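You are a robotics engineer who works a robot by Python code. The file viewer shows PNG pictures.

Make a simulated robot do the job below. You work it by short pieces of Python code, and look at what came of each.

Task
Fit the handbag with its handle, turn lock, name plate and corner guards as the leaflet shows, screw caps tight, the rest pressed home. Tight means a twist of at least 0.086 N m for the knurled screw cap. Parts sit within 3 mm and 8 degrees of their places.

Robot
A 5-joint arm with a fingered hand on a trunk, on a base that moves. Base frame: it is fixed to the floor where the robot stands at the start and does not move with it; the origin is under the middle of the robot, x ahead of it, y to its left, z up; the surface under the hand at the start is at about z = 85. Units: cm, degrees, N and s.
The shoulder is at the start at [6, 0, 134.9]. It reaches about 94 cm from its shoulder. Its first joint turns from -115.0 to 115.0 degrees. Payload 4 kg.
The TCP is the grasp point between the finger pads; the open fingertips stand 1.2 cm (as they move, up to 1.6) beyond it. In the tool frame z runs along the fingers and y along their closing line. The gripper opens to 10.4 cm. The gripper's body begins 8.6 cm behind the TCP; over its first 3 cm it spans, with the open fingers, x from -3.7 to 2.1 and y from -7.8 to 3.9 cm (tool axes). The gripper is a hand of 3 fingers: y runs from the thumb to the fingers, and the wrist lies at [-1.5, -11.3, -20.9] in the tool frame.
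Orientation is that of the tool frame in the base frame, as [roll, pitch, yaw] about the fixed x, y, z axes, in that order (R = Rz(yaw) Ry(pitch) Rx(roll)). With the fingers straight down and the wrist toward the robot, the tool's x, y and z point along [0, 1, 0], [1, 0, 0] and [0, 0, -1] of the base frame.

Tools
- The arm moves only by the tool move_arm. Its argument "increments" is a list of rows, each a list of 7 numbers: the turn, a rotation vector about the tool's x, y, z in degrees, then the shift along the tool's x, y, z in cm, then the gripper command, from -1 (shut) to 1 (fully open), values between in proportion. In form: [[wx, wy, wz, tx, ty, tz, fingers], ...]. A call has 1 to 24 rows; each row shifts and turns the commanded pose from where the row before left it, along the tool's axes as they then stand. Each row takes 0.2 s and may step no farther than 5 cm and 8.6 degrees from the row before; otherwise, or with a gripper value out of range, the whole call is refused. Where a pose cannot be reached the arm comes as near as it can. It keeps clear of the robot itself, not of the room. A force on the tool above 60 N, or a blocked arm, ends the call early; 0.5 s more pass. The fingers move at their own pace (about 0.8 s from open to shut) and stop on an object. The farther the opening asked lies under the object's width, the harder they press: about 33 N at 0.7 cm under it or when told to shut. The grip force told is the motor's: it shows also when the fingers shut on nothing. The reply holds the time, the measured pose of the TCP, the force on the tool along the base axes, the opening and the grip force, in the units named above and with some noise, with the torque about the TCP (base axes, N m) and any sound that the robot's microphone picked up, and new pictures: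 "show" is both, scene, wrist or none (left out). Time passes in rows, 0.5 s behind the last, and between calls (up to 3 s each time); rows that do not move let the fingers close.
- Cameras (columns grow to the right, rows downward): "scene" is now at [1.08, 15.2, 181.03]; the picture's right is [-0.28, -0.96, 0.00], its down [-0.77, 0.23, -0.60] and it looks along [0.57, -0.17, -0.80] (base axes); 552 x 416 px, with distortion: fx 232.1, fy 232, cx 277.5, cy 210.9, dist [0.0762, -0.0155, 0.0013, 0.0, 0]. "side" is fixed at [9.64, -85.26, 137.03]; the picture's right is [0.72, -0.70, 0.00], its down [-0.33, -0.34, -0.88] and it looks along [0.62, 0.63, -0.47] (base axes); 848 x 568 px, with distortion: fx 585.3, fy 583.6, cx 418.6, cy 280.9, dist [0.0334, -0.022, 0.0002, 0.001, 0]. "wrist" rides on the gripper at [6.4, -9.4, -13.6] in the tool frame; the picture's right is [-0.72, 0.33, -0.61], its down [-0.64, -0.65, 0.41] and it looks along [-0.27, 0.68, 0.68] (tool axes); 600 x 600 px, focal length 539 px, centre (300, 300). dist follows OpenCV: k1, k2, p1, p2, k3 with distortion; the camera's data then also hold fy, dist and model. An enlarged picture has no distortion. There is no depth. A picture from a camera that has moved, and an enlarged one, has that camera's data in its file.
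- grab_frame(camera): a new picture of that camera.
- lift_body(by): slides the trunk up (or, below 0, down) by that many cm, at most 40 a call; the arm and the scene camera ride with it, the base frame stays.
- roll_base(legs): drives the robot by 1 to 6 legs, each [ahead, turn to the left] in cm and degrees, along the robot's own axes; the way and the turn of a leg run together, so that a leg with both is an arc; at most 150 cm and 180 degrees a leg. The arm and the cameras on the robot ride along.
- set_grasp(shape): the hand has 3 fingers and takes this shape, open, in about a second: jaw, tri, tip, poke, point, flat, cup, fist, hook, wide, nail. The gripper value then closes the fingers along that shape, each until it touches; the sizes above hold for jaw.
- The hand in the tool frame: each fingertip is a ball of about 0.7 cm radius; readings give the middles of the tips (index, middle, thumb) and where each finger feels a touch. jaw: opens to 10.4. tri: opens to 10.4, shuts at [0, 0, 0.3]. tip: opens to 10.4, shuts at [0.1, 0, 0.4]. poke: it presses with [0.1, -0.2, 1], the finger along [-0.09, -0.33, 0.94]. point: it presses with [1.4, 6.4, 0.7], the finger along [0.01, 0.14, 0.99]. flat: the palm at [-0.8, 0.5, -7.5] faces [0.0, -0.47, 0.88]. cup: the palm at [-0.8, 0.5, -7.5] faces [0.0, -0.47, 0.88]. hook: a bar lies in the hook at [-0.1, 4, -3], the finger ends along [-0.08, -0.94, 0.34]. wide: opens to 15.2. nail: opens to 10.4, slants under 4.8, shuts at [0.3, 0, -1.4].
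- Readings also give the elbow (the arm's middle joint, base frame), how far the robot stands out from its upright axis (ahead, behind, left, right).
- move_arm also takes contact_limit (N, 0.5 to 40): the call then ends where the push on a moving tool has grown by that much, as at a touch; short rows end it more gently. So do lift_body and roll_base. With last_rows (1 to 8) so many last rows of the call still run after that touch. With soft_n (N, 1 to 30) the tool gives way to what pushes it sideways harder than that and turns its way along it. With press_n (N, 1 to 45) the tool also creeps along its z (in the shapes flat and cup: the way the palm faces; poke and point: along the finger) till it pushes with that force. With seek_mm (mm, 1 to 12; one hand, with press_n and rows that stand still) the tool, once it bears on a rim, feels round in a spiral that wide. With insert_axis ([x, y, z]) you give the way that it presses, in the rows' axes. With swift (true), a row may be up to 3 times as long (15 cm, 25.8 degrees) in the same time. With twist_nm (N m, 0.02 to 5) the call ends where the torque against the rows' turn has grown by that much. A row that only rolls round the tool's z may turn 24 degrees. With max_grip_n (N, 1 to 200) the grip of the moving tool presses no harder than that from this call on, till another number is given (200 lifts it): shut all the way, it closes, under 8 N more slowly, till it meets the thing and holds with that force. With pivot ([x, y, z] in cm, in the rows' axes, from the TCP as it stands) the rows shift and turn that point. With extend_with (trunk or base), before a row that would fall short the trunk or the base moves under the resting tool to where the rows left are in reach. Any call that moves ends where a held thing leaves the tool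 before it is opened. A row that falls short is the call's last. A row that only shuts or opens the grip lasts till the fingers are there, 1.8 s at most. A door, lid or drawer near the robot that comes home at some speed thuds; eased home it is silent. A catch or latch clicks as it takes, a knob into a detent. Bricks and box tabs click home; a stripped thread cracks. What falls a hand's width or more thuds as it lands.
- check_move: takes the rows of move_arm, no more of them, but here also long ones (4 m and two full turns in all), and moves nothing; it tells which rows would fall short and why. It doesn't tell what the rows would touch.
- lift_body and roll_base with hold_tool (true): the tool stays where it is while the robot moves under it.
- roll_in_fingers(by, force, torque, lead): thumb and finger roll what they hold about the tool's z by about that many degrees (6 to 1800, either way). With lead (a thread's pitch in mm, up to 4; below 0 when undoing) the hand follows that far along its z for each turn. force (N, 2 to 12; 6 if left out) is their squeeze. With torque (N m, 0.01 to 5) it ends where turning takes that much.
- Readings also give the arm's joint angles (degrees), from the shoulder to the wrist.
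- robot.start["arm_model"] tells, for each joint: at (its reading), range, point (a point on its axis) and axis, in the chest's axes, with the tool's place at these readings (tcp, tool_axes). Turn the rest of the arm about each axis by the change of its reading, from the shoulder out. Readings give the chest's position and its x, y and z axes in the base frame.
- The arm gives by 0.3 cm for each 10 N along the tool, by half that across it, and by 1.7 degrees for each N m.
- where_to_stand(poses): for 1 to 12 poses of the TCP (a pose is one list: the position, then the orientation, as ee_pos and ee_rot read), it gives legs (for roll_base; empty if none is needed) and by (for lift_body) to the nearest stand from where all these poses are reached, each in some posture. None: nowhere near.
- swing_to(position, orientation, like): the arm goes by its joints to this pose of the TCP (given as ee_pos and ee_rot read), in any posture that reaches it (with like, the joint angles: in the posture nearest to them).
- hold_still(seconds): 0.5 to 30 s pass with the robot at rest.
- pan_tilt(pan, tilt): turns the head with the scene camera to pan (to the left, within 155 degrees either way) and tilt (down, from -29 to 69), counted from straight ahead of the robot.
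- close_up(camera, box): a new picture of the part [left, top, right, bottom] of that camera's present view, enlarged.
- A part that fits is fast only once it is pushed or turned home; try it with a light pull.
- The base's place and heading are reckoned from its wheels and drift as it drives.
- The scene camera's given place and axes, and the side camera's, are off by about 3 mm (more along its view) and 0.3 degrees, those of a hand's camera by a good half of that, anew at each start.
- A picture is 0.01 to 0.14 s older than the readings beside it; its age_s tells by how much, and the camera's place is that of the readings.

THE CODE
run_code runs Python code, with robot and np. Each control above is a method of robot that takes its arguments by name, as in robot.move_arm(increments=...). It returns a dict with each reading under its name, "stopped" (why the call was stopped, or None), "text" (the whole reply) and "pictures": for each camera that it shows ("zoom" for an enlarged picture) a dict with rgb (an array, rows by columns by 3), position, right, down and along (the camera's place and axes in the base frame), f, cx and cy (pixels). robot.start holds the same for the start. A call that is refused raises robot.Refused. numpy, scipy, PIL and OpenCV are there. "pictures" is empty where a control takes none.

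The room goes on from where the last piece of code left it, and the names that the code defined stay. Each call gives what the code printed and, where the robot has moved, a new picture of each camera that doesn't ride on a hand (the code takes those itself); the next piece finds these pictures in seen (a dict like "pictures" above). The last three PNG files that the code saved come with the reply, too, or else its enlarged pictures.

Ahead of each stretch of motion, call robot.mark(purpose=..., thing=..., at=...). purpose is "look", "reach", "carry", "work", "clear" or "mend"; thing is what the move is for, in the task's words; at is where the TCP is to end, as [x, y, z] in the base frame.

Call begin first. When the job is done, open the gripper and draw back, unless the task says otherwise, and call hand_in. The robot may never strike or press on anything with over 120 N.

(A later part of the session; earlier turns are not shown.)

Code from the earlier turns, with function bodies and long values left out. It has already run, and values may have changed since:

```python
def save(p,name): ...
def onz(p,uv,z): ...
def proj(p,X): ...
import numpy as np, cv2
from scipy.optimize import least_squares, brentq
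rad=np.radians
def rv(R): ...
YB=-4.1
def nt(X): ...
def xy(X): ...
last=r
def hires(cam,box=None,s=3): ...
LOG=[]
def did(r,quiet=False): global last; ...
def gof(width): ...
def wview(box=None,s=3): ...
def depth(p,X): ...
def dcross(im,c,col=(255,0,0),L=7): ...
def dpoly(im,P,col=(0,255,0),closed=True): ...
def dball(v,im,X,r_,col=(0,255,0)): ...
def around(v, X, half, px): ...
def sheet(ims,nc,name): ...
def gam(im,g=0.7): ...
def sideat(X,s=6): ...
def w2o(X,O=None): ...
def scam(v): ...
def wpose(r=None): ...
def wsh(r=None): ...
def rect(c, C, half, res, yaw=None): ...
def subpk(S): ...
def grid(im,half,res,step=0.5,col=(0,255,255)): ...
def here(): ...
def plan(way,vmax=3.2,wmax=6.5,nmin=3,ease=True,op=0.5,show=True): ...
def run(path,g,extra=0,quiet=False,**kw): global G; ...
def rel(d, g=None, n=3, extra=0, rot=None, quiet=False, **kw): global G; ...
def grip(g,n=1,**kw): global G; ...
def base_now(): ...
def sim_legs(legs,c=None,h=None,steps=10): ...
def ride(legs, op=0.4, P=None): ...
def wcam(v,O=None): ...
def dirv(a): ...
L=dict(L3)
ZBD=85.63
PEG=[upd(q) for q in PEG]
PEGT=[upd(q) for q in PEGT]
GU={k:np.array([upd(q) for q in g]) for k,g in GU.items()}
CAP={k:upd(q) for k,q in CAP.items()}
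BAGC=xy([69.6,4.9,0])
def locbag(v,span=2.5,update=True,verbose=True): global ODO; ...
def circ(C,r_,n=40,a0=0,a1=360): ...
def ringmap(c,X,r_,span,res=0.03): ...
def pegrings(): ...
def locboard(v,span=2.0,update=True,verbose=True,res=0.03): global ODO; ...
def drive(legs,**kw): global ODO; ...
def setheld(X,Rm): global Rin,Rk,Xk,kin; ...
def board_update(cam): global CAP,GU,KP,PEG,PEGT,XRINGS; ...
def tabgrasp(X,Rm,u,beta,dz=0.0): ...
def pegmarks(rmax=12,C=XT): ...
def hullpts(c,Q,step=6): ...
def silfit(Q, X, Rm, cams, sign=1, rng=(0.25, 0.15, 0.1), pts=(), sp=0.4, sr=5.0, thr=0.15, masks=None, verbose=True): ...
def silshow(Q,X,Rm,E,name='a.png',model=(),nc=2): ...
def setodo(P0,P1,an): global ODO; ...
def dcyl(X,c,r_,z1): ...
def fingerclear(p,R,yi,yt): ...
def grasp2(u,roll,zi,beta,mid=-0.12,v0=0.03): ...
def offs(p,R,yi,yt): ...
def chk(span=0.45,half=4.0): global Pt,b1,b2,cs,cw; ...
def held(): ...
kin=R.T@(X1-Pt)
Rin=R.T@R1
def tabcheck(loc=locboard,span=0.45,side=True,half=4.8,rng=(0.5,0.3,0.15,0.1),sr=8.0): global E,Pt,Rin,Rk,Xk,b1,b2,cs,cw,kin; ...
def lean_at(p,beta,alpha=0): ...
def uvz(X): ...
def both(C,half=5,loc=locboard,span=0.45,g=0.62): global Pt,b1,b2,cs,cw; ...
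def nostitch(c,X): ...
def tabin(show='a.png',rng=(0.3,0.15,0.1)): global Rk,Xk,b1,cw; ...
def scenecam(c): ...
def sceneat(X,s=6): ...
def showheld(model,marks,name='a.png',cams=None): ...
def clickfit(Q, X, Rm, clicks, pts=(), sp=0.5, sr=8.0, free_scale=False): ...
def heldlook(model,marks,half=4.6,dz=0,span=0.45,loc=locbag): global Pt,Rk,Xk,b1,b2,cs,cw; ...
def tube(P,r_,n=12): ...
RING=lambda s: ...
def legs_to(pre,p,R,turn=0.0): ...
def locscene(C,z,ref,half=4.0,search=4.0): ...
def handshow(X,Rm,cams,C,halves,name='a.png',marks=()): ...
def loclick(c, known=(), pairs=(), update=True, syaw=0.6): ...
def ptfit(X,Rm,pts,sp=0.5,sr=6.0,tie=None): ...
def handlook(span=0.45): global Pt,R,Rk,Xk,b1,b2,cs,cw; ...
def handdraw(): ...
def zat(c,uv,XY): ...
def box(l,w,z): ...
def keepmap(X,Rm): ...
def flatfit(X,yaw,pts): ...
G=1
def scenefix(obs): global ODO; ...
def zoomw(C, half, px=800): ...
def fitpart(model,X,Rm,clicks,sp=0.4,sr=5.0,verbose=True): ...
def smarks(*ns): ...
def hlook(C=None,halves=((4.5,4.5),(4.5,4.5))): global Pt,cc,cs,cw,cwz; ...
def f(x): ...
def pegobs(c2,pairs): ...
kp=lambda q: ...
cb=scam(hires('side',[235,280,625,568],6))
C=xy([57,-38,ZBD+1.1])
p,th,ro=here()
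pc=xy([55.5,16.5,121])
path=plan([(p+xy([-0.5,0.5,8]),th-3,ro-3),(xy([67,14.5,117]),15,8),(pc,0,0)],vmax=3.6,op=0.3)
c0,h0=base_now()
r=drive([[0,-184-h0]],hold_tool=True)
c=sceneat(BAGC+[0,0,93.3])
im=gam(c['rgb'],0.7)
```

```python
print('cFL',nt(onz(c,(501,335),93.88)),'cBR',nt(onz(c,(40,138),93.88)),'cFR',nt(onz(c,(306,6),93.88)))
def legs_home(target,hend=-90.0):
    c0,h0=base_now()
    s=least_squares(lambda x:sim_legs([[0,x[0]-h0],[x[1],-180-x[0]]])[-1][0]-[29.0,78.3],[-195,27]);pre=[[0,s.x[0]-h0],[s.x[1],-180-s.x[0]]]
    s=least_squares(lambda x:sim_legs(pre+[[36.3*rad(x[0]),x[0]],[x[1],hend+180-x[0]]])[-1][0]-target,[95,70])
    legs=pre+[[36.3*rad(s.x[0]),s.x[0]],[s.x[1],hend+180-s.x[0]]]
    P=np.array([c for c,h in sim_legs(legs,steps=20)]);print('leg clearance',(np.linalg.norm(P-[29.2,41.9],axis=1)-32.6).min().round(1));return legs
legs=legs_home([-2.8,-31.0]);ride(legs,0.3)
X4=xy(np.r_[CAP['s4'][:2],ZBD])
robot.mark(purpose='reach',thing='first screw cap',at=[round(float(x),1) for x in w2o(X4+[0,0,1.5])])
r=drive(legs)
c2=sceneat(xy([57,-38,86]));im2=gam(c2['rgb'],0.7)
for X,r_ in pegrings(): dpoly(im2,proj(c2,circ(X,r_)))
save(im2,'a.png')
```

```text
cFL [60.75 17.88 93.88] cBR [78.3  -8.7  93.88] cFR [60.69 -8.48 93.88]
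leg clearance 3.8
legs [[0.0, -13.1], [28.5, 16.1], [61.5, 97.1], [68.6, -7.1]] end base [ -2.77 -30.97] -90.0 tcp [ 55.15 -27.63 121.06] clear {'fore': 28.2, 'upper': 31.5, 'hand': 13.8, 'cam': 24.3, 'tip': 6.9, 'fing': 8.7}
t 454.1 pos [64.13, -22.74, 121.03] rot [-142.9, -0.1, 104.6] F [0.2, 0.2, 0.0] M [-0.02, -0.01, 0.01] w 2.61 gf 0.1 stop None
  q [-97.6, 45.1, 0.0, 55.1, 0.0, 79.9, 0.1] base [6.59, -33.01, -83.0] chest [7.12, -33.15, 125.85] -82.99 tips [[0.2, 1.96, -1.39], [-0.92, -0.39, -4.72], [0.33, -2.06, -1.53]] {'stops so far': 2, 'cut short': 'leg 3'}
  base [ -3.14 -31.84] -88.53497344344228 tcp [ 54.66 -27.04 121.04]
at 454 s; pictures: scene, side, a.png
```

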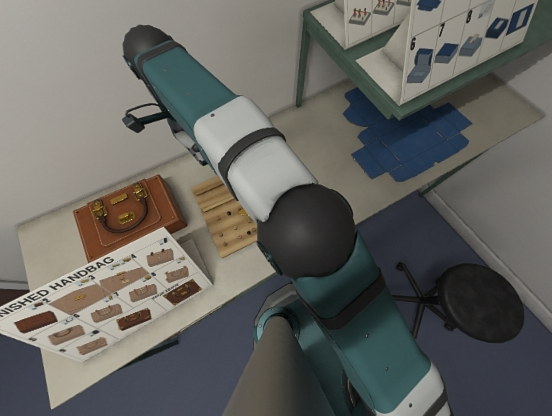

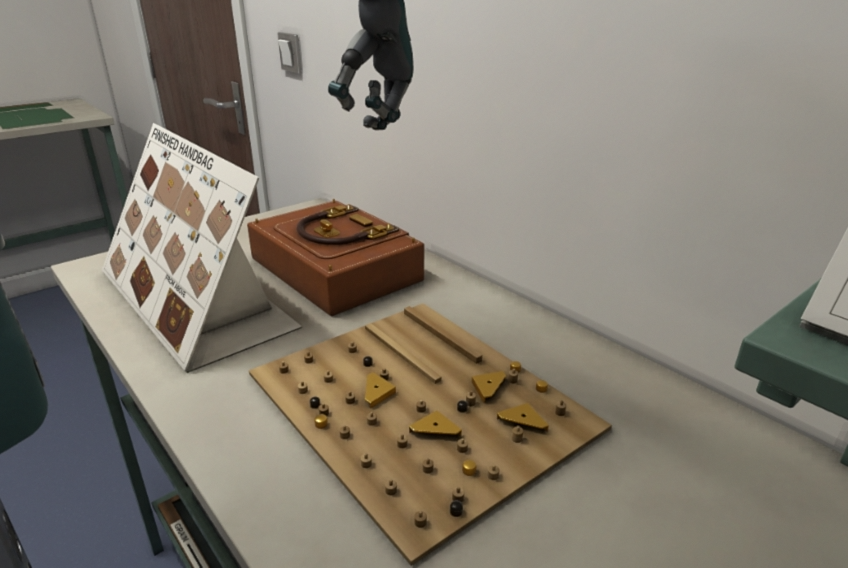

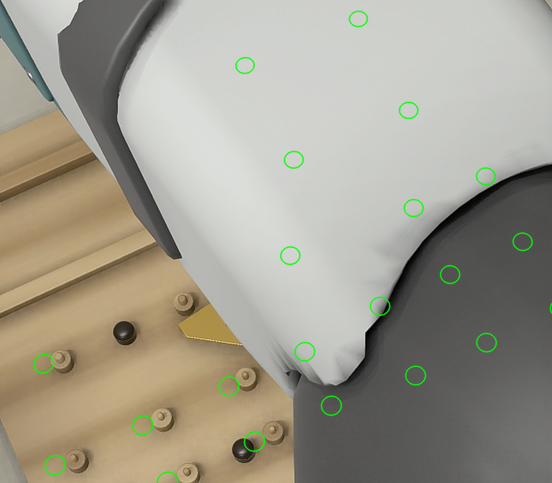

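```python
v=wview();cw,Pt=locboard(v,2.2);print(nt(wpose()[0]),base_now())
r=did(robot.set_grasp(shape='tip'),True);G=1
sh,h=wsh()
def capgrasp(X,zc,tb,beta=0,alpha=0):
    # TCP pose that puts the middle of the two tips (tool point tb) at height zc over X
    global sh
    sh=wsh()[0];p=X+[0,0,zc]
    for i in range(3): R,th,ro,y=lean_at(p,beta,alpha);p=X+[0,0,zc]-R@np.array(tb)
    return p,th,ro,y-YB
pg,th,ro,y=capgrasp(X4,0.95,[0,-0.03,0.5]);print(nt(pg),th,ro,y)
path=plan([(pg+xy([-3,2.5,11]),th-4,ro),(pg+[0,0,3.6],th,ro)],vmax=3.6,op=0.4)
r=run(path,np.interp(np.arange(len(path)),[0,len(path)*0.6],[1,gof(2.8)]),extra=1)
v=wview();cw,Pt=locboard(v,0.8);cs=scam(sideat(X4+[0,0,1]))
def capmodel(r=0.8,h=0.9): return [circ(np.array([0,0,0.]),r),circ(np.array([0,0,h]),r),circ(np.array([0,0,1.1]),0.73)]
CAPM=capmodel();Xk,Rk=X4,np.eye(3)
b1=zoomw(X4+[0,0,1.5],4);b2=around(cs,X4+[0,0,1.5],(4,4),800);showheld(CAPM,[circ(X,r_) for X,r_ in pegrings() if np.linalg.norm(X-X4)<9])
```

```text
locboard n 8 of 22 rms 0.018 shift [0.35 0.64 0.03] rot [-0.02  0.   -1.53]
[ 55.02 -26.4  121.04] (array([ -2.9 , -29.66]), np.float64(-90.06133072026483))
[ 70.84 -45.71  87.08] 36.99987273078801 0.0005936549195561195 -8.926983005909745
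rows 13 clear {'fore': 29.7, 'upper': 35.7, 'hand': 23.1, 'cam': 23.5, 'tip': 19.2, 'fing': 21.0} qmin [-97.  43.  57.  13.   0.  60.] qmax [-81.2  73.6  73.4  76.3   0.1  64.7]
t 458.4 pos [82.19, -40.01, 90.71] rot [-179.7, 0.1, 88.2] F [0.7, -0.5, 0.3] M [-0.01, 0.01, 0.03] w 2.99 gf 0.0 stop None
  q [-81.2, 74.0, 0.0, 56.1, 0.0, 13.3, -0.2] base [6.59, -33.0, -83.1] chest [7.12, -33.15, 125.85] -83.06 tips [[0.1, 2.16, 0.45], [-0.92, -0.39, -4.72], [0.03, -2.23, 0.29]] {"joints allow a turn about the tool's z of": [0.0, 0.0], 'stops so far': 2}
  nt [ 70.78 -45.72  90.68] err [-0.05 -0.01 -0.  ] rot err [-0.03  0.37  0.12]
locboard n 2 of 2 rms 0.046 shift [ 0.1  -0.1  -0.03] rot [ 0.01 -0.   -1.12]
  fit rejected
at 458 s; pictures: scene, side, a.png
```

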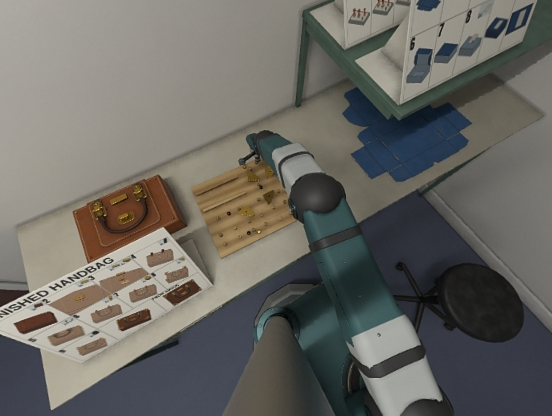

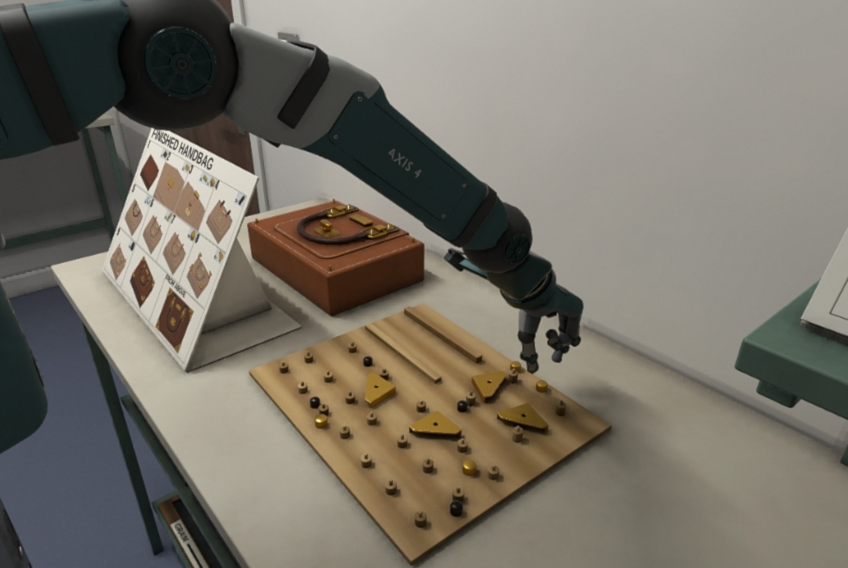

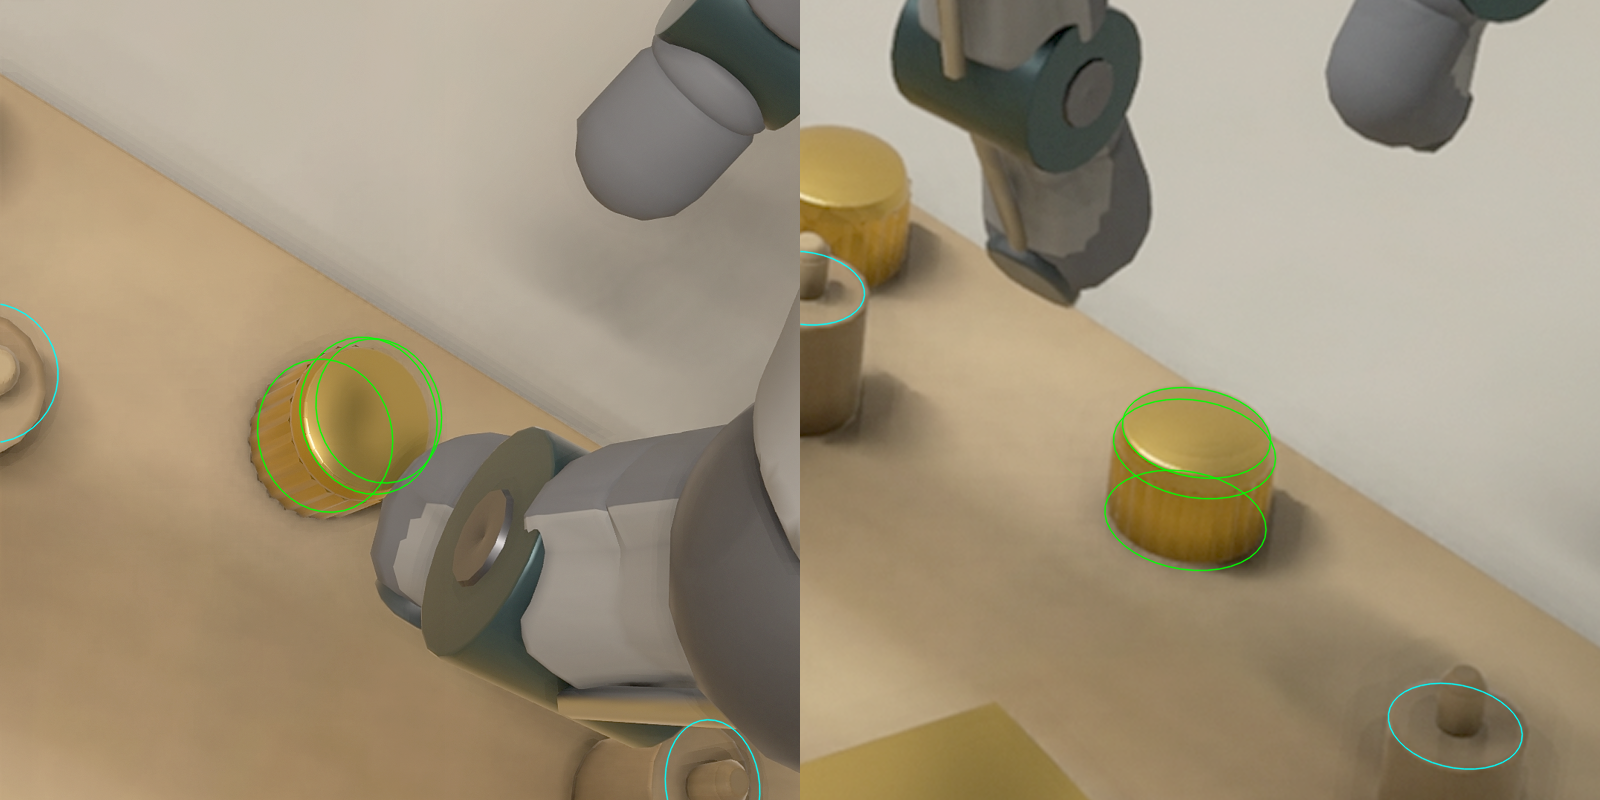

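```python
def capfit(c,X,rings=((0,0.8),(0.9,0.79),(1.1,0.72)),span=0.5):
    S=sum(np.maximum(ringmap(c,X+[0,0,z],r_,span),0) for z,r_ in rings);o,sc=subpk(S);o=(o-(S.shape[0]-1)/2)*0.03
    X=X+xy([-o[1],-o[0],0]);print('capfit',nt(X).round(2),round(sc,2));return X
Xc=capfit(b1,X4);Xs=capfit(b2,X4)
p,th,ro=here();R=wpose()[1]
tb=np.array([0.03,-0.03,0.5]);q=Xc+[0,0,1.55]-R@tb-(Pt-p)
path=plan([(q+[0,0,1.5],th,ro),(q,th,ro)],vmax=1.0,op=0.3,show=False)
r=run(path,gof(2.5),extra=1,contact_limit=1.5)
v=wview();cw=wcam(v);Pt=wpose()[0];cs=scam(sideat(X4+[0,0,1]))
b1=zoomw(X4+[0,0,1.0],3);b2=around(cs,X4+[0,0,1.0],(3,3),800);Xk=capfit(b1,Xc);R=wpose()[1];print('cap in tool',R.T@(Xk-Pt),last['fingertips'])
def showcap(marks=()):
    ims=[]
    for c in (b1,b2):
        im=gam(c['rgb'],0.62)
        for m in CAPM: dpoly(im,proj(c,m@Rk.T+Xk))
        for m in marks: dpoly(im,proj(c,m),(0,255,255))
        for i in (0,2): dball(c,im,Pt+wpose()[1]@np.array(last['fingertips'][i]),0.7,(255,0,255))
        ims.append(im)
    sheet(ims,2,'a.png')
showcap()
```

```text
capfit [ 70.66 -45.61  85.63] 1.61
capfit [ 70.81 -45.7   85.63] 1.5
t 460.1 pos [82.03, -39.81, 87.75] rot [-179.7, 0.1, 88.3] F [-0.2, 0.8, 0.0] M [0.0, 0.0, 0.02] w 2.17 gf 0.0 stop None
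  q [-81.3, 78.0, 0.0, 53.5, 0.0, 11.9, -0.1] base [6.59, -33.0, -83.1] chest [7.12, -33.15, 125.85] -83.06 tips [[0.02, 2.04, 0.47], [-0.92, -0.39, -4.72], [0.01, -2.05, 0.29]] {"joints allow a turn about the tool's z of": [0.0, 0.0], 'stops so far': 2}
  nt [ 70.64 -45.53  87.66] err [-0.05  0.12 -0.02] rot err [ 0.02 -0.    0.  ]
capfit [ 70.78 -45.81  85.63] 1.07
cap in tool [-0.26  0.19  2.03] [[0.02, 2.04, 0.47], [-0.92, -0.39, -4.72], [0.01, -2.05, 0.29]]
at 460 s; pictures: scene, side, a.png
```

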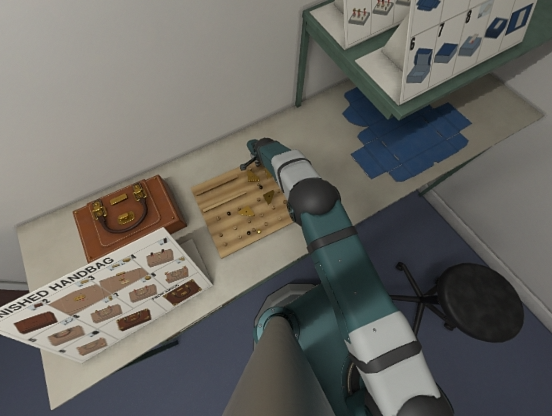

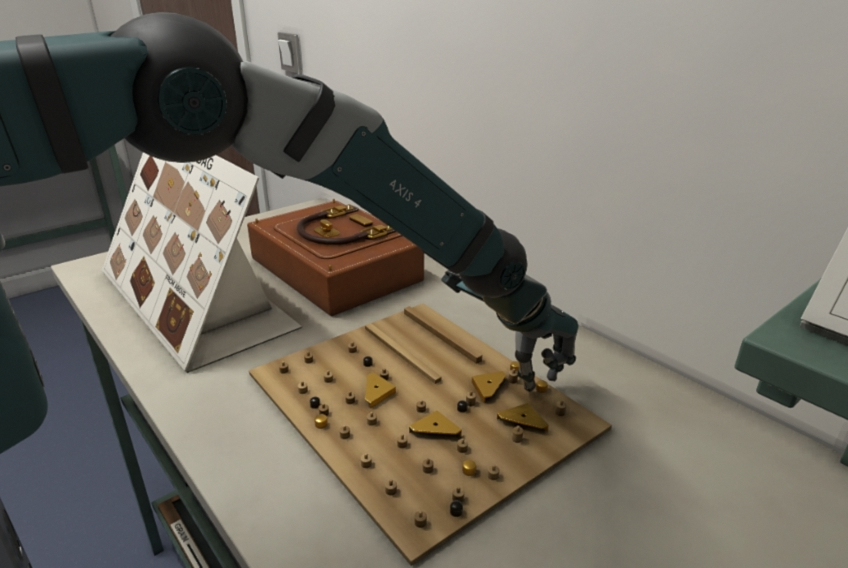

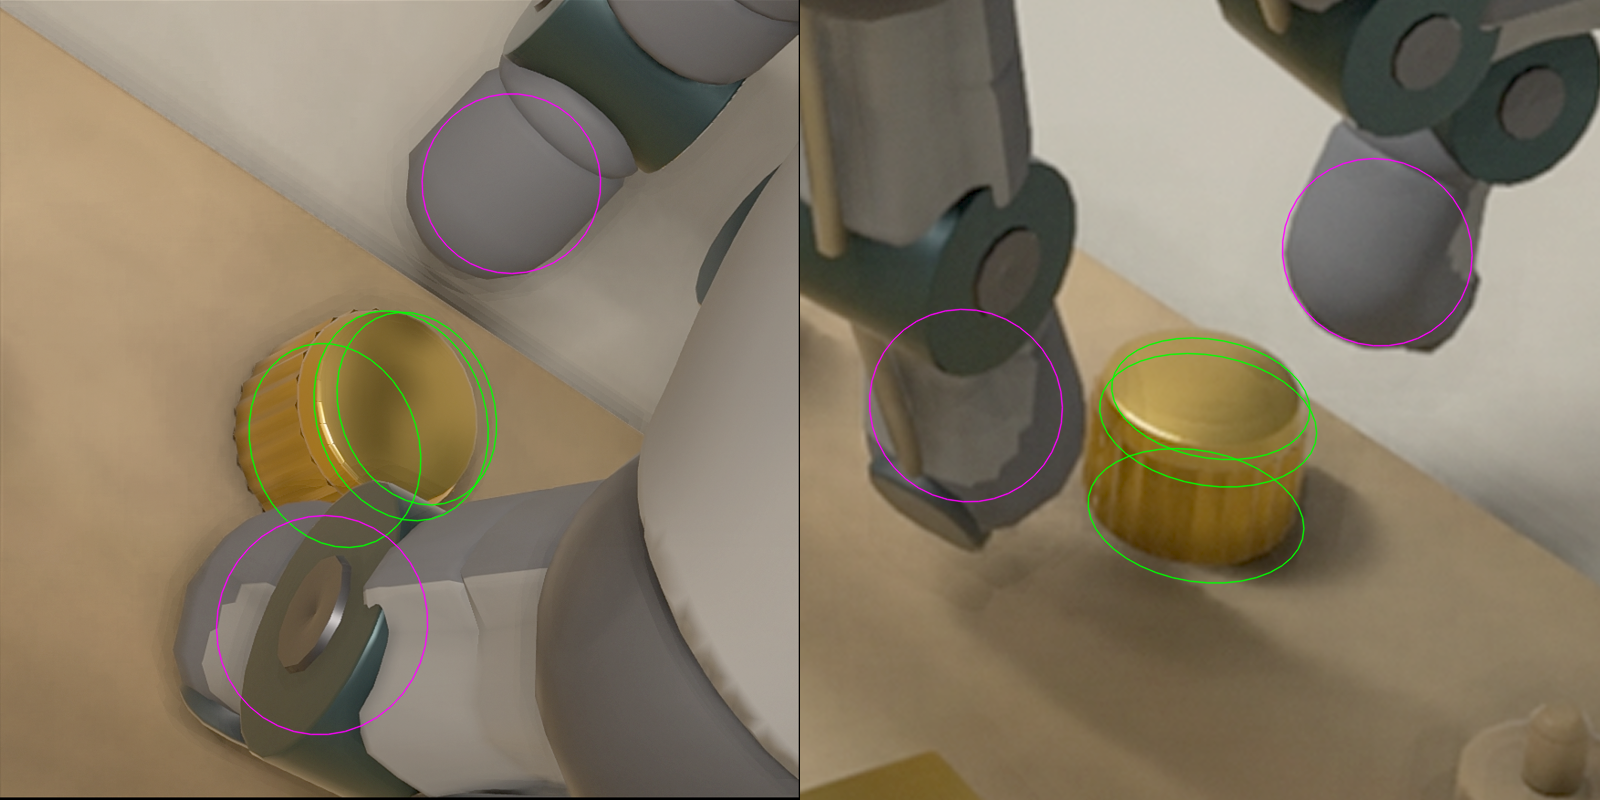

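```python
GOLDP=[(0,0.72),(0.1,0.8),(0.92,0.8),(1.1,0.73),(1.17,0.5),(1.2,0.2)]
GQ=np.vstack([circ(np.array([0,0,z]),r_) for z,r_ in GOLDP]);CAPM=[circ(np.array([0,0,z]),r_) for z,r_ in ((0.1,0.8),(0.92,0.8),(1.1,0.73))]
def cylfit(Q,X,clicks,dof=2):
    for it in range(3):
        E=[]
        for c,B in clicks:
            B=np.array(B,float);k=c['f']/depth(c,X);A,N,_=hullpts(c,Q+X,1.0);i=np.argmin(((A[None]-B[:,None])**2).sum(2),1);E.append((c,k,B,N[i]))
        s=least_squares(lambda x:np.concatenate([((proj(c,Q+X+np.r_[x,0][:3])@N.T).max(0)-(B*N).sum(1))/k for c,k,B,N in E]),np.zeros(dof),diff_step=1e-4);X=X+np.r_[s.x,0][:3]
    print('cylfit',nt(X).round(2),s.fun.round(2));return X
Xk=cylfit(GQ,Xk,[(b1,[(233,425),(245,378),(300,332),(370,308),(450,345),(481,430),(455,490),(243,475)])]);k=R.T@(Xk-Pt);print(k)
d=nt(R@np.array([k[0]-0.02,k[1]+0.02,0]))
r=rel([d[0],d[1],-0.35],n=2,quiet=True,contact_limit=1.5)
r=rel([0,0,-0.45],n=3,contact_limit=1.2);held()
```

```text
cylfit [ 70.7  -45.65  85.63] [-0.02 -0.01 -0.01  0.   -0.01 -0.03 -0.02 -0.02]
[-0.11  0.09  2.03]
  nt [ 70.75 -45.66  87.39] stop None
t 462.3 pos [82.2, -39.83, 87.05] rot [-179.7, 0.1, 88.2] F [-0.7, 0.4, 0.2] M [-0.03, -0.03, -0.01] w 2.47 gf 0.0 stop stopped in row 3: the force on the tool changed by as much as was asked; the commanded pose now lies on the row's line, as far along as the tool got
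  q [-81.2, 79.4, 0.0, 51.8, 0.0, 12.2, -0.2] base [6.59, -33.0, -83.1] chest [7.13, -33.15, 125.84] -83.06 tips [[0.02, 2.04, 0.47], [-0.92, -0.39, -4.72], [-0.01, -2.12, 0.31]] {"joints allow a turn about the tool's z of": [0.0, 0.0], 'stops so far': 2, 'stopped in row 3': "the force on the tool changed by as much as was asked; the commanded pose now lies on the row's line, as far along as the tool got"}
  nt [ 70.81 -45.63  86.96] stop stopped in row 3: the force on the tool changed by as much as was aske
touch None tips [[0.02, 2.04, 0.47], [-0.92, -0.39, -4.72], [-0.01, -2.12, 0.31]] w 2.47
at 462 s; pictures: scene, side
```

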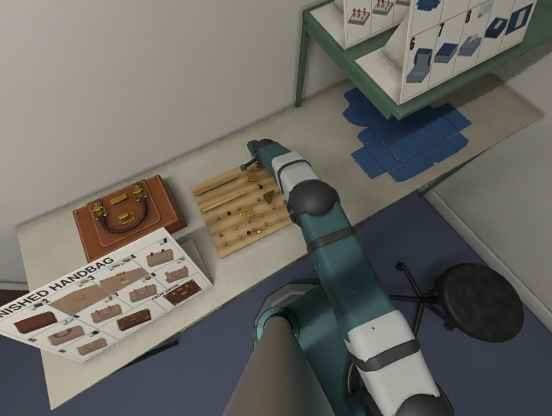

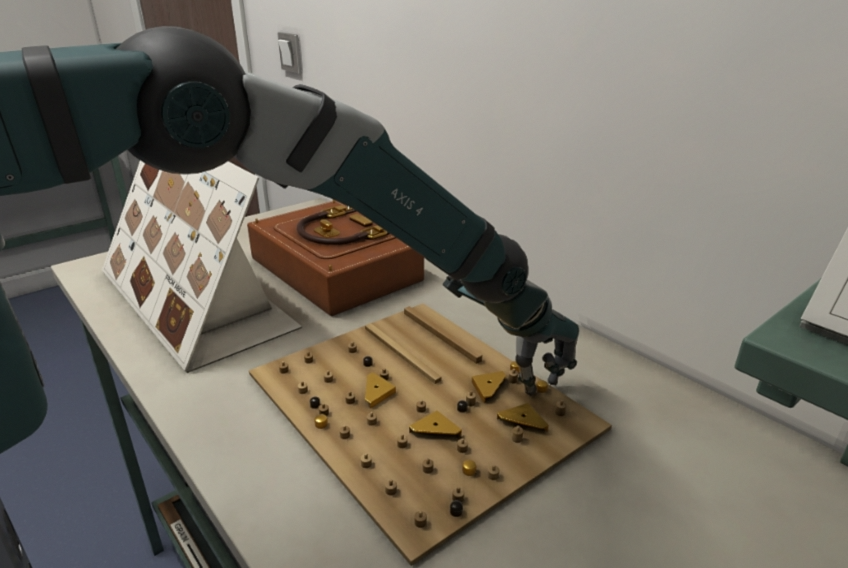

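```python
r=grip(-1,2,max_grip_n=4);held()
robot.mark(purpose='carry',thing='first screw cap',at=[round(float(x),1) for x in w2o(np.r_[L['LB'][:2],95.6])])
z0=wpose()[0][2]
r=rel([0,0,1.6],n=3,extra=1);held()
v=wview();cw=wcam(v);Pt,R=wpose();Xk=Pt+R@np.array([0.02,-0.02,z0-ZBD]);cs=scam(sideat(Xk))
b1=zoomw(Xk+[0,0,0.8],2.5);b2=around(cs,Xk+[0,0,0.8],(2.5,2.5),800);showcap()
```

```text
t 463.4 pos [82.28, -39.82, 87.2] rot [-179.7, 0.1, 88.3] F [-0.3, 1.0, 2.1] M [0.0, -0.03, 0.01] w 0.99 gf 4.2 stop None
  q [-81.2, 79.1, 0.0, 52.2, 0.0, 12.0, -0.2] base [6.59, -33.0, -83.1] chest [7.14, -33.15, 125.85] -83.06 tips [[0.01, 1.36, 0.43], [-0.86, -0.41, -4.89], [-0.02, -1.44, 0.25]] {'mean force': [0.56, 0.21, 0.81], 'touch': [[0.1, 0.97, 0.68], None, [0.11, -0.75, 0.28]], "joints allow a turn about the tool's z of": [0.0, 0.0], 'stops so far': 2}
touch [[0.1, 0.97, 0.68], None, [0.11, -0.75, 0.28]] tips [[0.01, 1.36, 0.43], [-0.86, -0.41, -4.89], [-0.02, -1.44, 0.25]] w 0.99
t 464.5 pos [82.25, -39.97, 88.66] rot [-179.6, 0.2, 88.3] F [0.2, 0.2, -0.4] M [-0.02, 0.01, 0.0] w 1.0 gf 3.8 stop None
  q [-81.2, 77.1, 0.0, 53.6, 0.0, 12.7, -0.2] base [6.59, -33.0, -83.1] chest [7.13, -33.15, 125.85] -83.06 tips [[0.13, 1.23, 0.4], [-0.93, -0.32, -5.49], [0.13, -1.53, 0.33]] {'touch': [[-0.03, 0.66, 0.38], None, [0.18, -0.85, 0.35]], "joints allow a turn about the tool's z of": [0.0, 0.0], 'stops so far': 2}
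  nt [ 70.85 -45.7   88.58] stop None
touch [[-0.03, 0.66, 0.38], None, [0.18, -0.85, 0.35]] tips [[0.13, 1.23, 0.4], [-0.93, -0.32, -5.49], [0.13, -1.53, 0.33]] w 1.0
at 464 s; pictures: scene, side, a.png
```

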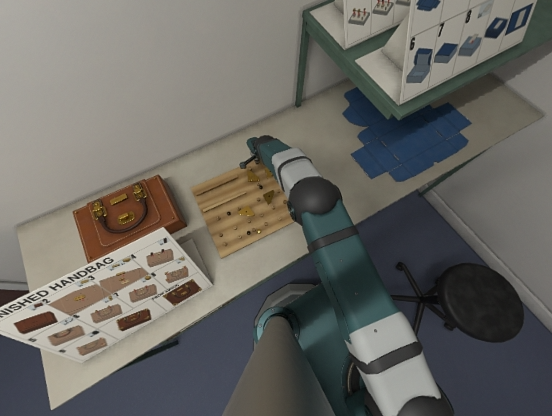

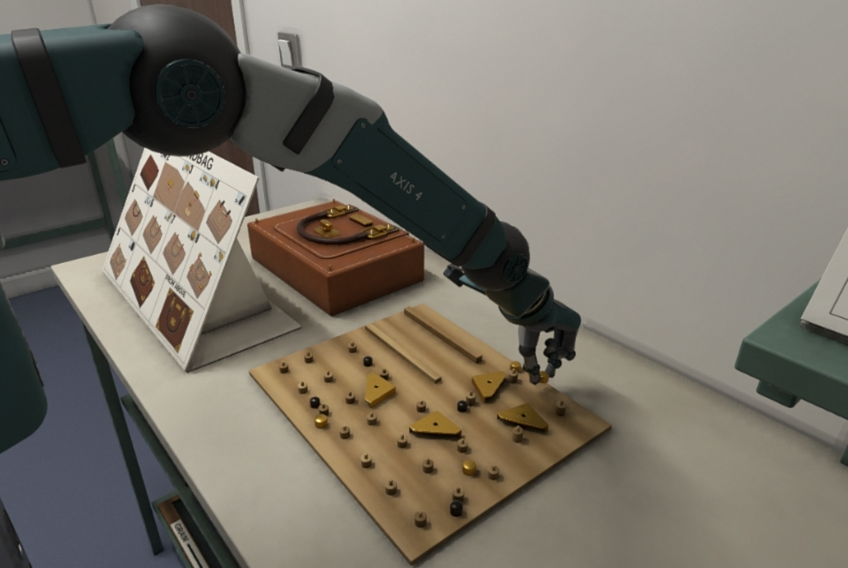

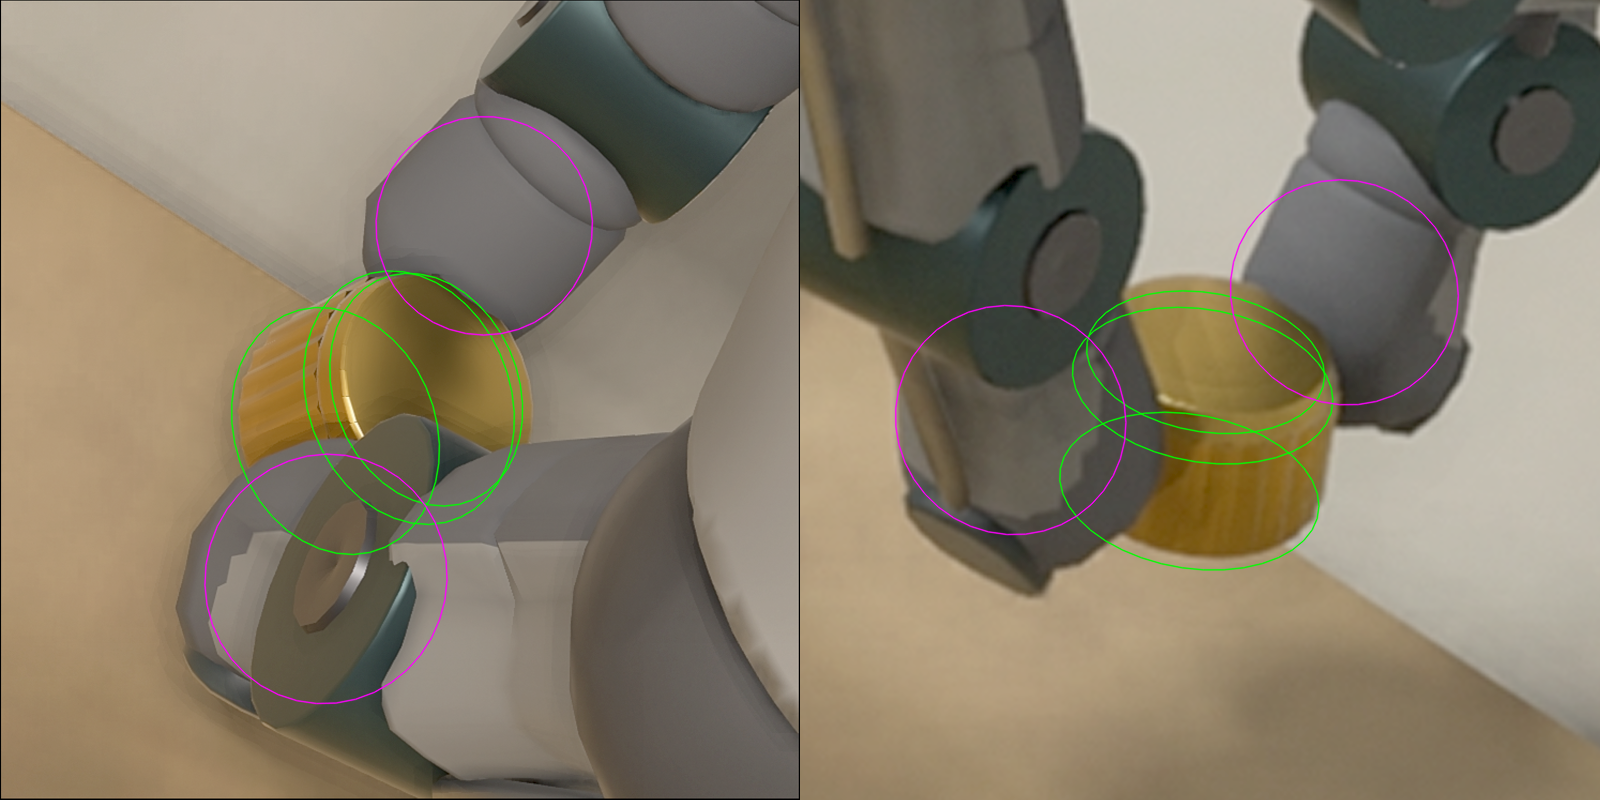

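```python
print(z0);Xk=cylfit(GQ,Xk,[(b1,[(237,425),(252,355),(300,305),(360,279),(520,355),(532,410),(527,448),(241,460)])]);setheld(Xk,np.eye(3));print(kin,rv(Rin))
def pinchpic():
    z=robot.close_up(camera='wrist',box=[210,300,360,450])['pictures']['zoom'];return gam(z['rgb'],0.65)
g0=pinchpic()
def travel(zt=119,op=0.2,g=-1,dh=97):
    sh,h=wsh();p,th,ro=here();pc=sh+dirv(h+dh)*58;pc[2]=zt
    return run(plan([(p+[0,0,4],th,ro),(pc,th,ro)],vmax=3.6,op=op),g)
r=travel();held()
g1=pinchpic();sheet([g0,g1],2,'a.png')
def legs_out():
    c0,h0=base_now()
    s=least_squares(lambda x:sim_legs([[x[0],x[1]-h0],[x[0],-90-x[1]]])[-1][0]-[-6.5,41.5],[-44,-86]);return [[s.x[0],s.x[1]-h0],[s.x[0],-90-s.x[1]],[-56.5,-90]]
legs=legs_out();ride(legs,0.2);
```

```text
87.1163147025156
cylfit [ 70.85 -45.73  87.1 ] [-0.01  0.   -0.03  0.   -0.01 -0.02 -0.03 -0.04]
[-0.02  0.02  1.49] [140.57 112.08  -0.57]
rows 13 clear {'fore': 29.6, 'upper': 35.4, 'hand': 22.5, 'cam': 23.0, 'tip': 20.0, 'fing': 21.2} qmin [-96.  20.  55.  13.  -0.  49.] qmax [-81.2  74.7 103.4  20.2  -0.2  64.9]
t 467.6 pos [64.1, -25.14, 118.7] rot [-179.8, 0.1, 102.6] F [0.5, 0.1, -0.5] M [-0.01, 0.0, -0.03] w 0.99 gf 4.0 stop None
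  q [-95.4, 19.9, 0.0, 104.1, 0.0, 19.1, -0.3] base [6.59, -33.0, -83.1] chest [7.12, -33.14, 125.85] -83.06 tips [[0.16, 1.08, 0.38], [-0.93, -0.32, -5.49], [0.11, -1.42, 0.37]] {'touch': [[-0.03, 0.68, 0.41], None, [0.2, -0.8, 0.29]], "joints allow a turn about the tool's z of": [0.0, 0.0], 'stops so far': 2}
  nt [ 54.6  -28.79 118.76] err [-0.08 -0.07 -0.24] rot err [-0.03 -0.26 -0.03]
touch [[-0.03, 0.68, 0.41], None, [0.2, -0.8, 0.29]] tips [[0.16, 1.08, 0.38], [-0.93, -0.32, -5.49], [0.11, -1.42, 0.37]] w 0.99
legs [[-35.6, 6.0], [-35.6, -5.9], [-56.5, -90.0]] end base [29.48 77.48] -180.0 tcp [ 30.47  19.99 118.76] clear {'fore': 24.8, 'upper': 46.9, 'hand': 12.6, 'cam': 19.7, 'tip': 5.9, 'fing': 9.6}
at 468 s; pictures: scene, side, a.png
```

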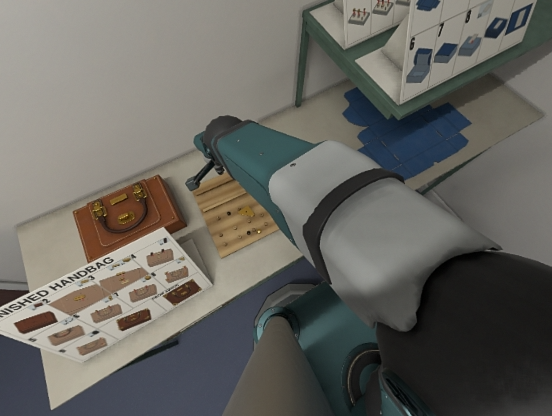

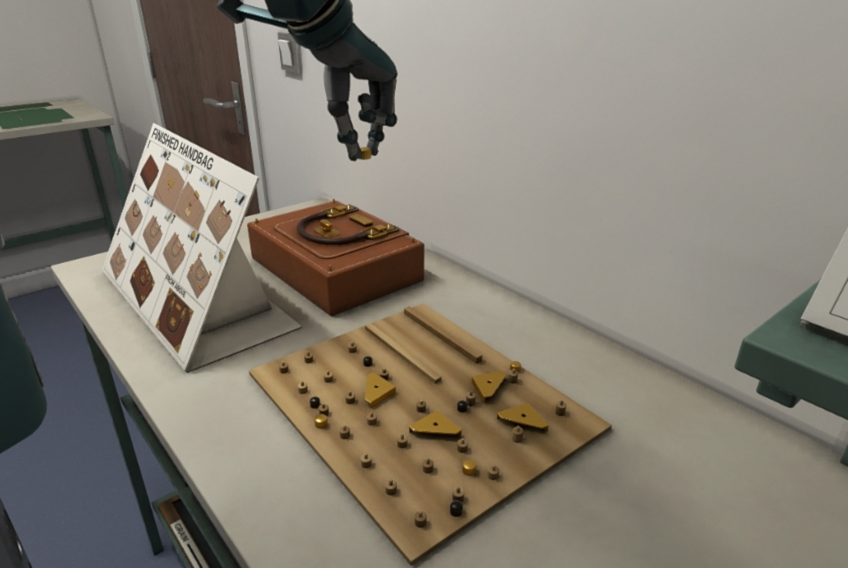

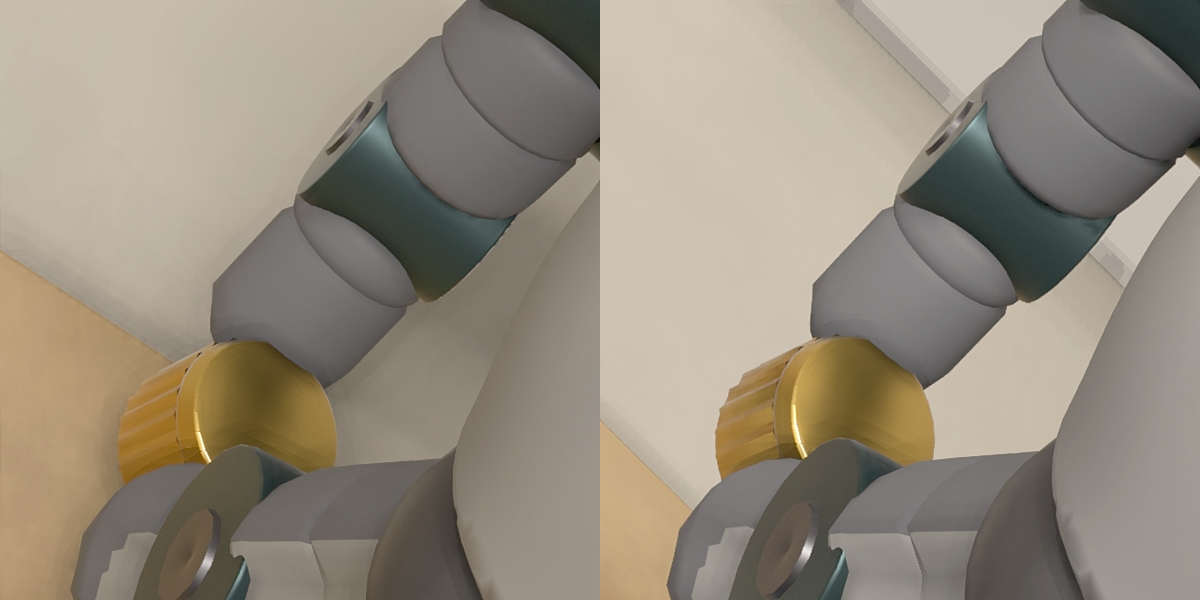

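```python
def trip_out(tgt=(55.4,74.3),hend=-158):
    legs=legs_out();c0,h0=sim_legs(legs)[-1]
    s=least_squares(lambda x:sim_legs([[x[0],x[1]]],c0,h0)[-1][0]-tgt,[-26,-15]);d,a=s.x
    legs=legs+[[d,a],[0,hend-(h0+a)]];ride(legs,0.2);r=drive(legs);held();return r
r=trip_out()
v=wview();cw,Pt=locbag(v,3.5);print(nt(wpose()[0]),base_now())
im=gam(cw['rgb'],0.7)
for n_ in ('LB','LF','RB','RF','cBL','cBR','cFR'): dcross(im,proj(cw,L[n_]),(0,255,0),12)
sheet([cv2.resize(im,(600,600),interpolation=cv2.INTER_AREA),pinchpic()],2,'a.png')
```

```text
legs [[-35.6, 6.0], [-35.6, -5.9], [-56.5, -90.0], [-26.2, -14.1], [0.0, 36.1]] end base [55.38 74.28] -158.0 tcp [ 77.83  21.34 118.76] clear {'fore': 24.0, 'upper': 35.9, 'hand': 12.6, 'cam': 18.9, 'tip': 5.9, 'fing': 9.6}
t 479.5 pos [45.93, 15.83, 118.78] rot [-179.8, 0.2, -2.2] F [0.2, -0.4, -0.5] M [-0.03, 0.02, -0.02] w 0.8 gf 2.4 stop stopped in leg 5: the robot was blocked (the scanner: something stands in the base's way); the commanded pose is now the measured one
  q [-95.4, 20.0, 0.0, 104.1, 0.0, 19.2, -0.1] base [52.29, 72.78, 172.4] chest [52.58, 72.89, 126.0] 172.27 tips [[0.0, 1.2, 0.42], [-0.76, -0.29, -5.48], [-0.01, -1.35, 0.21]] {'touch': [[0.02, 0.8, 0.37], None, [0.09, -0.73, 0.33]], 'stops so far': 3, 'stopped in leg 5': "the robot was blocked (the scanner: something stands in the base's way); the commanded pose is now the measured one"}
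  base [56.72 72.47] 163.7356728299442 tcp [ 41.61  17.06 118.82]
touch [[0.02, 0.8, 0.37], None, [0.09, -0.73, 0.33]] tips [[0.0, 1.2, 0.42], [-0.76, -0.29, -5.48], [-0.01, -1.35, 0.21]] w 0.8
locbag n 1 of 1 rms 0.0 shift [ 1.94  1.63 -0.  ] rot [ 0.   -0.    0.24]
[ 41.61  17.06 118.82] (array([56.72, 72.47]), np.float64(163.7356728299442))
at 480 s; pictures: scene, side, a.png
```

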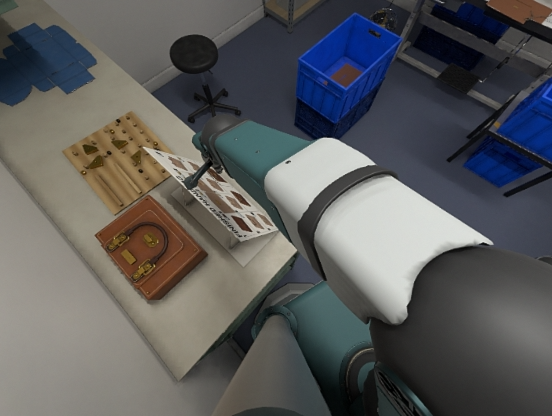

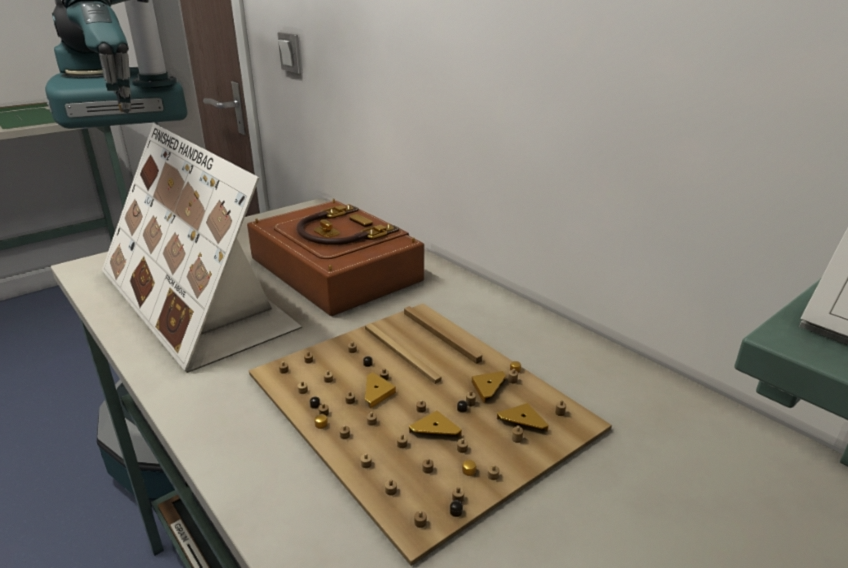

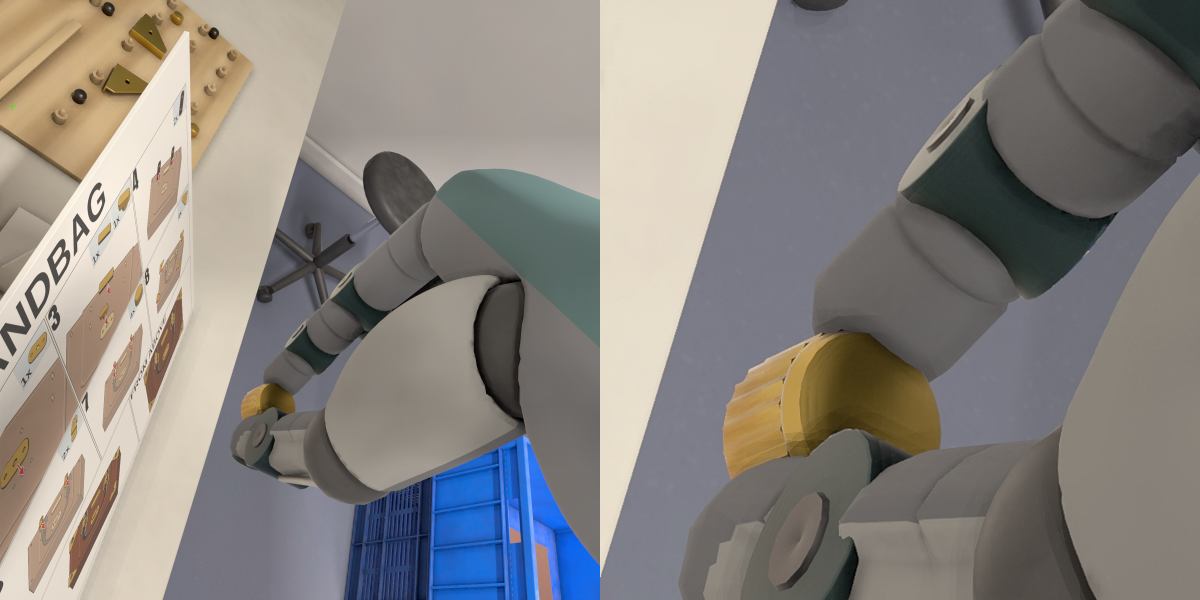

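```python
c=sceneat(BAGC+[0,0,93.3]);c2=sceneat(xy([57,-42,86]))
im=gam(c['rgb'],0.7)
for n_ in ('LB','LF','RB','RF','cBL','cBR','cFR'): dcross(im,proj(c,L[n_]),(0,255,0),5)
im2=gam(c2['rgb'],0.7)
for X,r_ in pegrings(): dpoly(im2,proj(c2,circ(X,r_)))
sheet([im,im2],2,'a.png');print(im.shape,im2.shape)
v3=hires('scene',[150,230,400,416],3);save(gam(v3['rgb'],0.6),'b.png')
```

```text
(482, 552, 3) (482, 553, 3)
at 480 s; pictures: a.png, b.png
```

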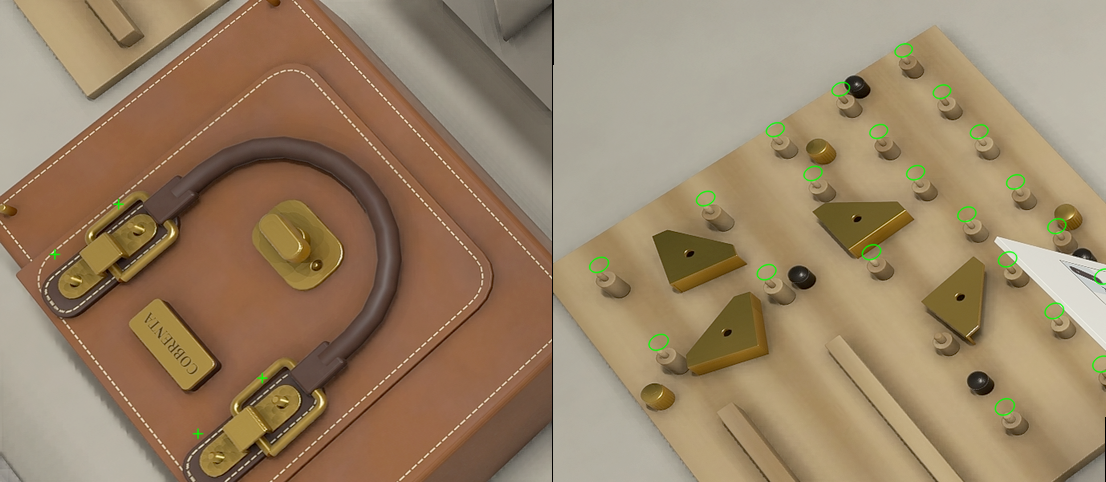

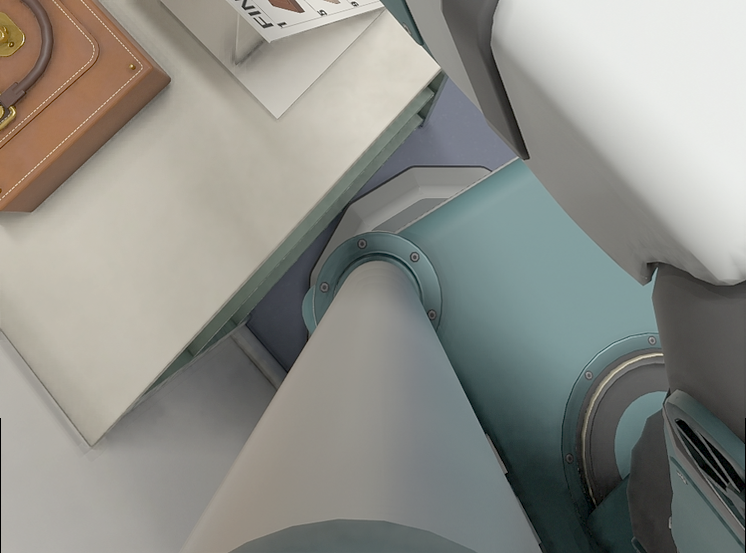

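```python
known=[(L['cBR'],(5,208)),(L['RB'],(71,280)),(L['RF'],(134,229)),(L['LB'],(214,459)),(L['LF'],(279,403))]
scenefix([(c,X,uv) for X,uv in known]+pegobs(c2,[((g[0]-553,g[1]),(a[0]-553,a[1])) for g,a in (((904,51),(907,63)),((706,199),(710,210)),((1016,182),(1020,193)),((659,342),(666,355)))]))
for l in LOG[-3:]: print(l['robot x, y, heading'])
```

```text
res [0.08, 0.3, 0.28, 0.14, 0.17, 0.11, 0.32, 0.28, 0.24] an -0.41
(array([57.13, 71.02]), np.float64(163.3298430885563))
[6.59, -33.0, -83.1]
[6.59, -33.0, -83.1]
[52.29, 72.78, 172.4]
at 480 s; pictures: none, as the robot has not moved
```

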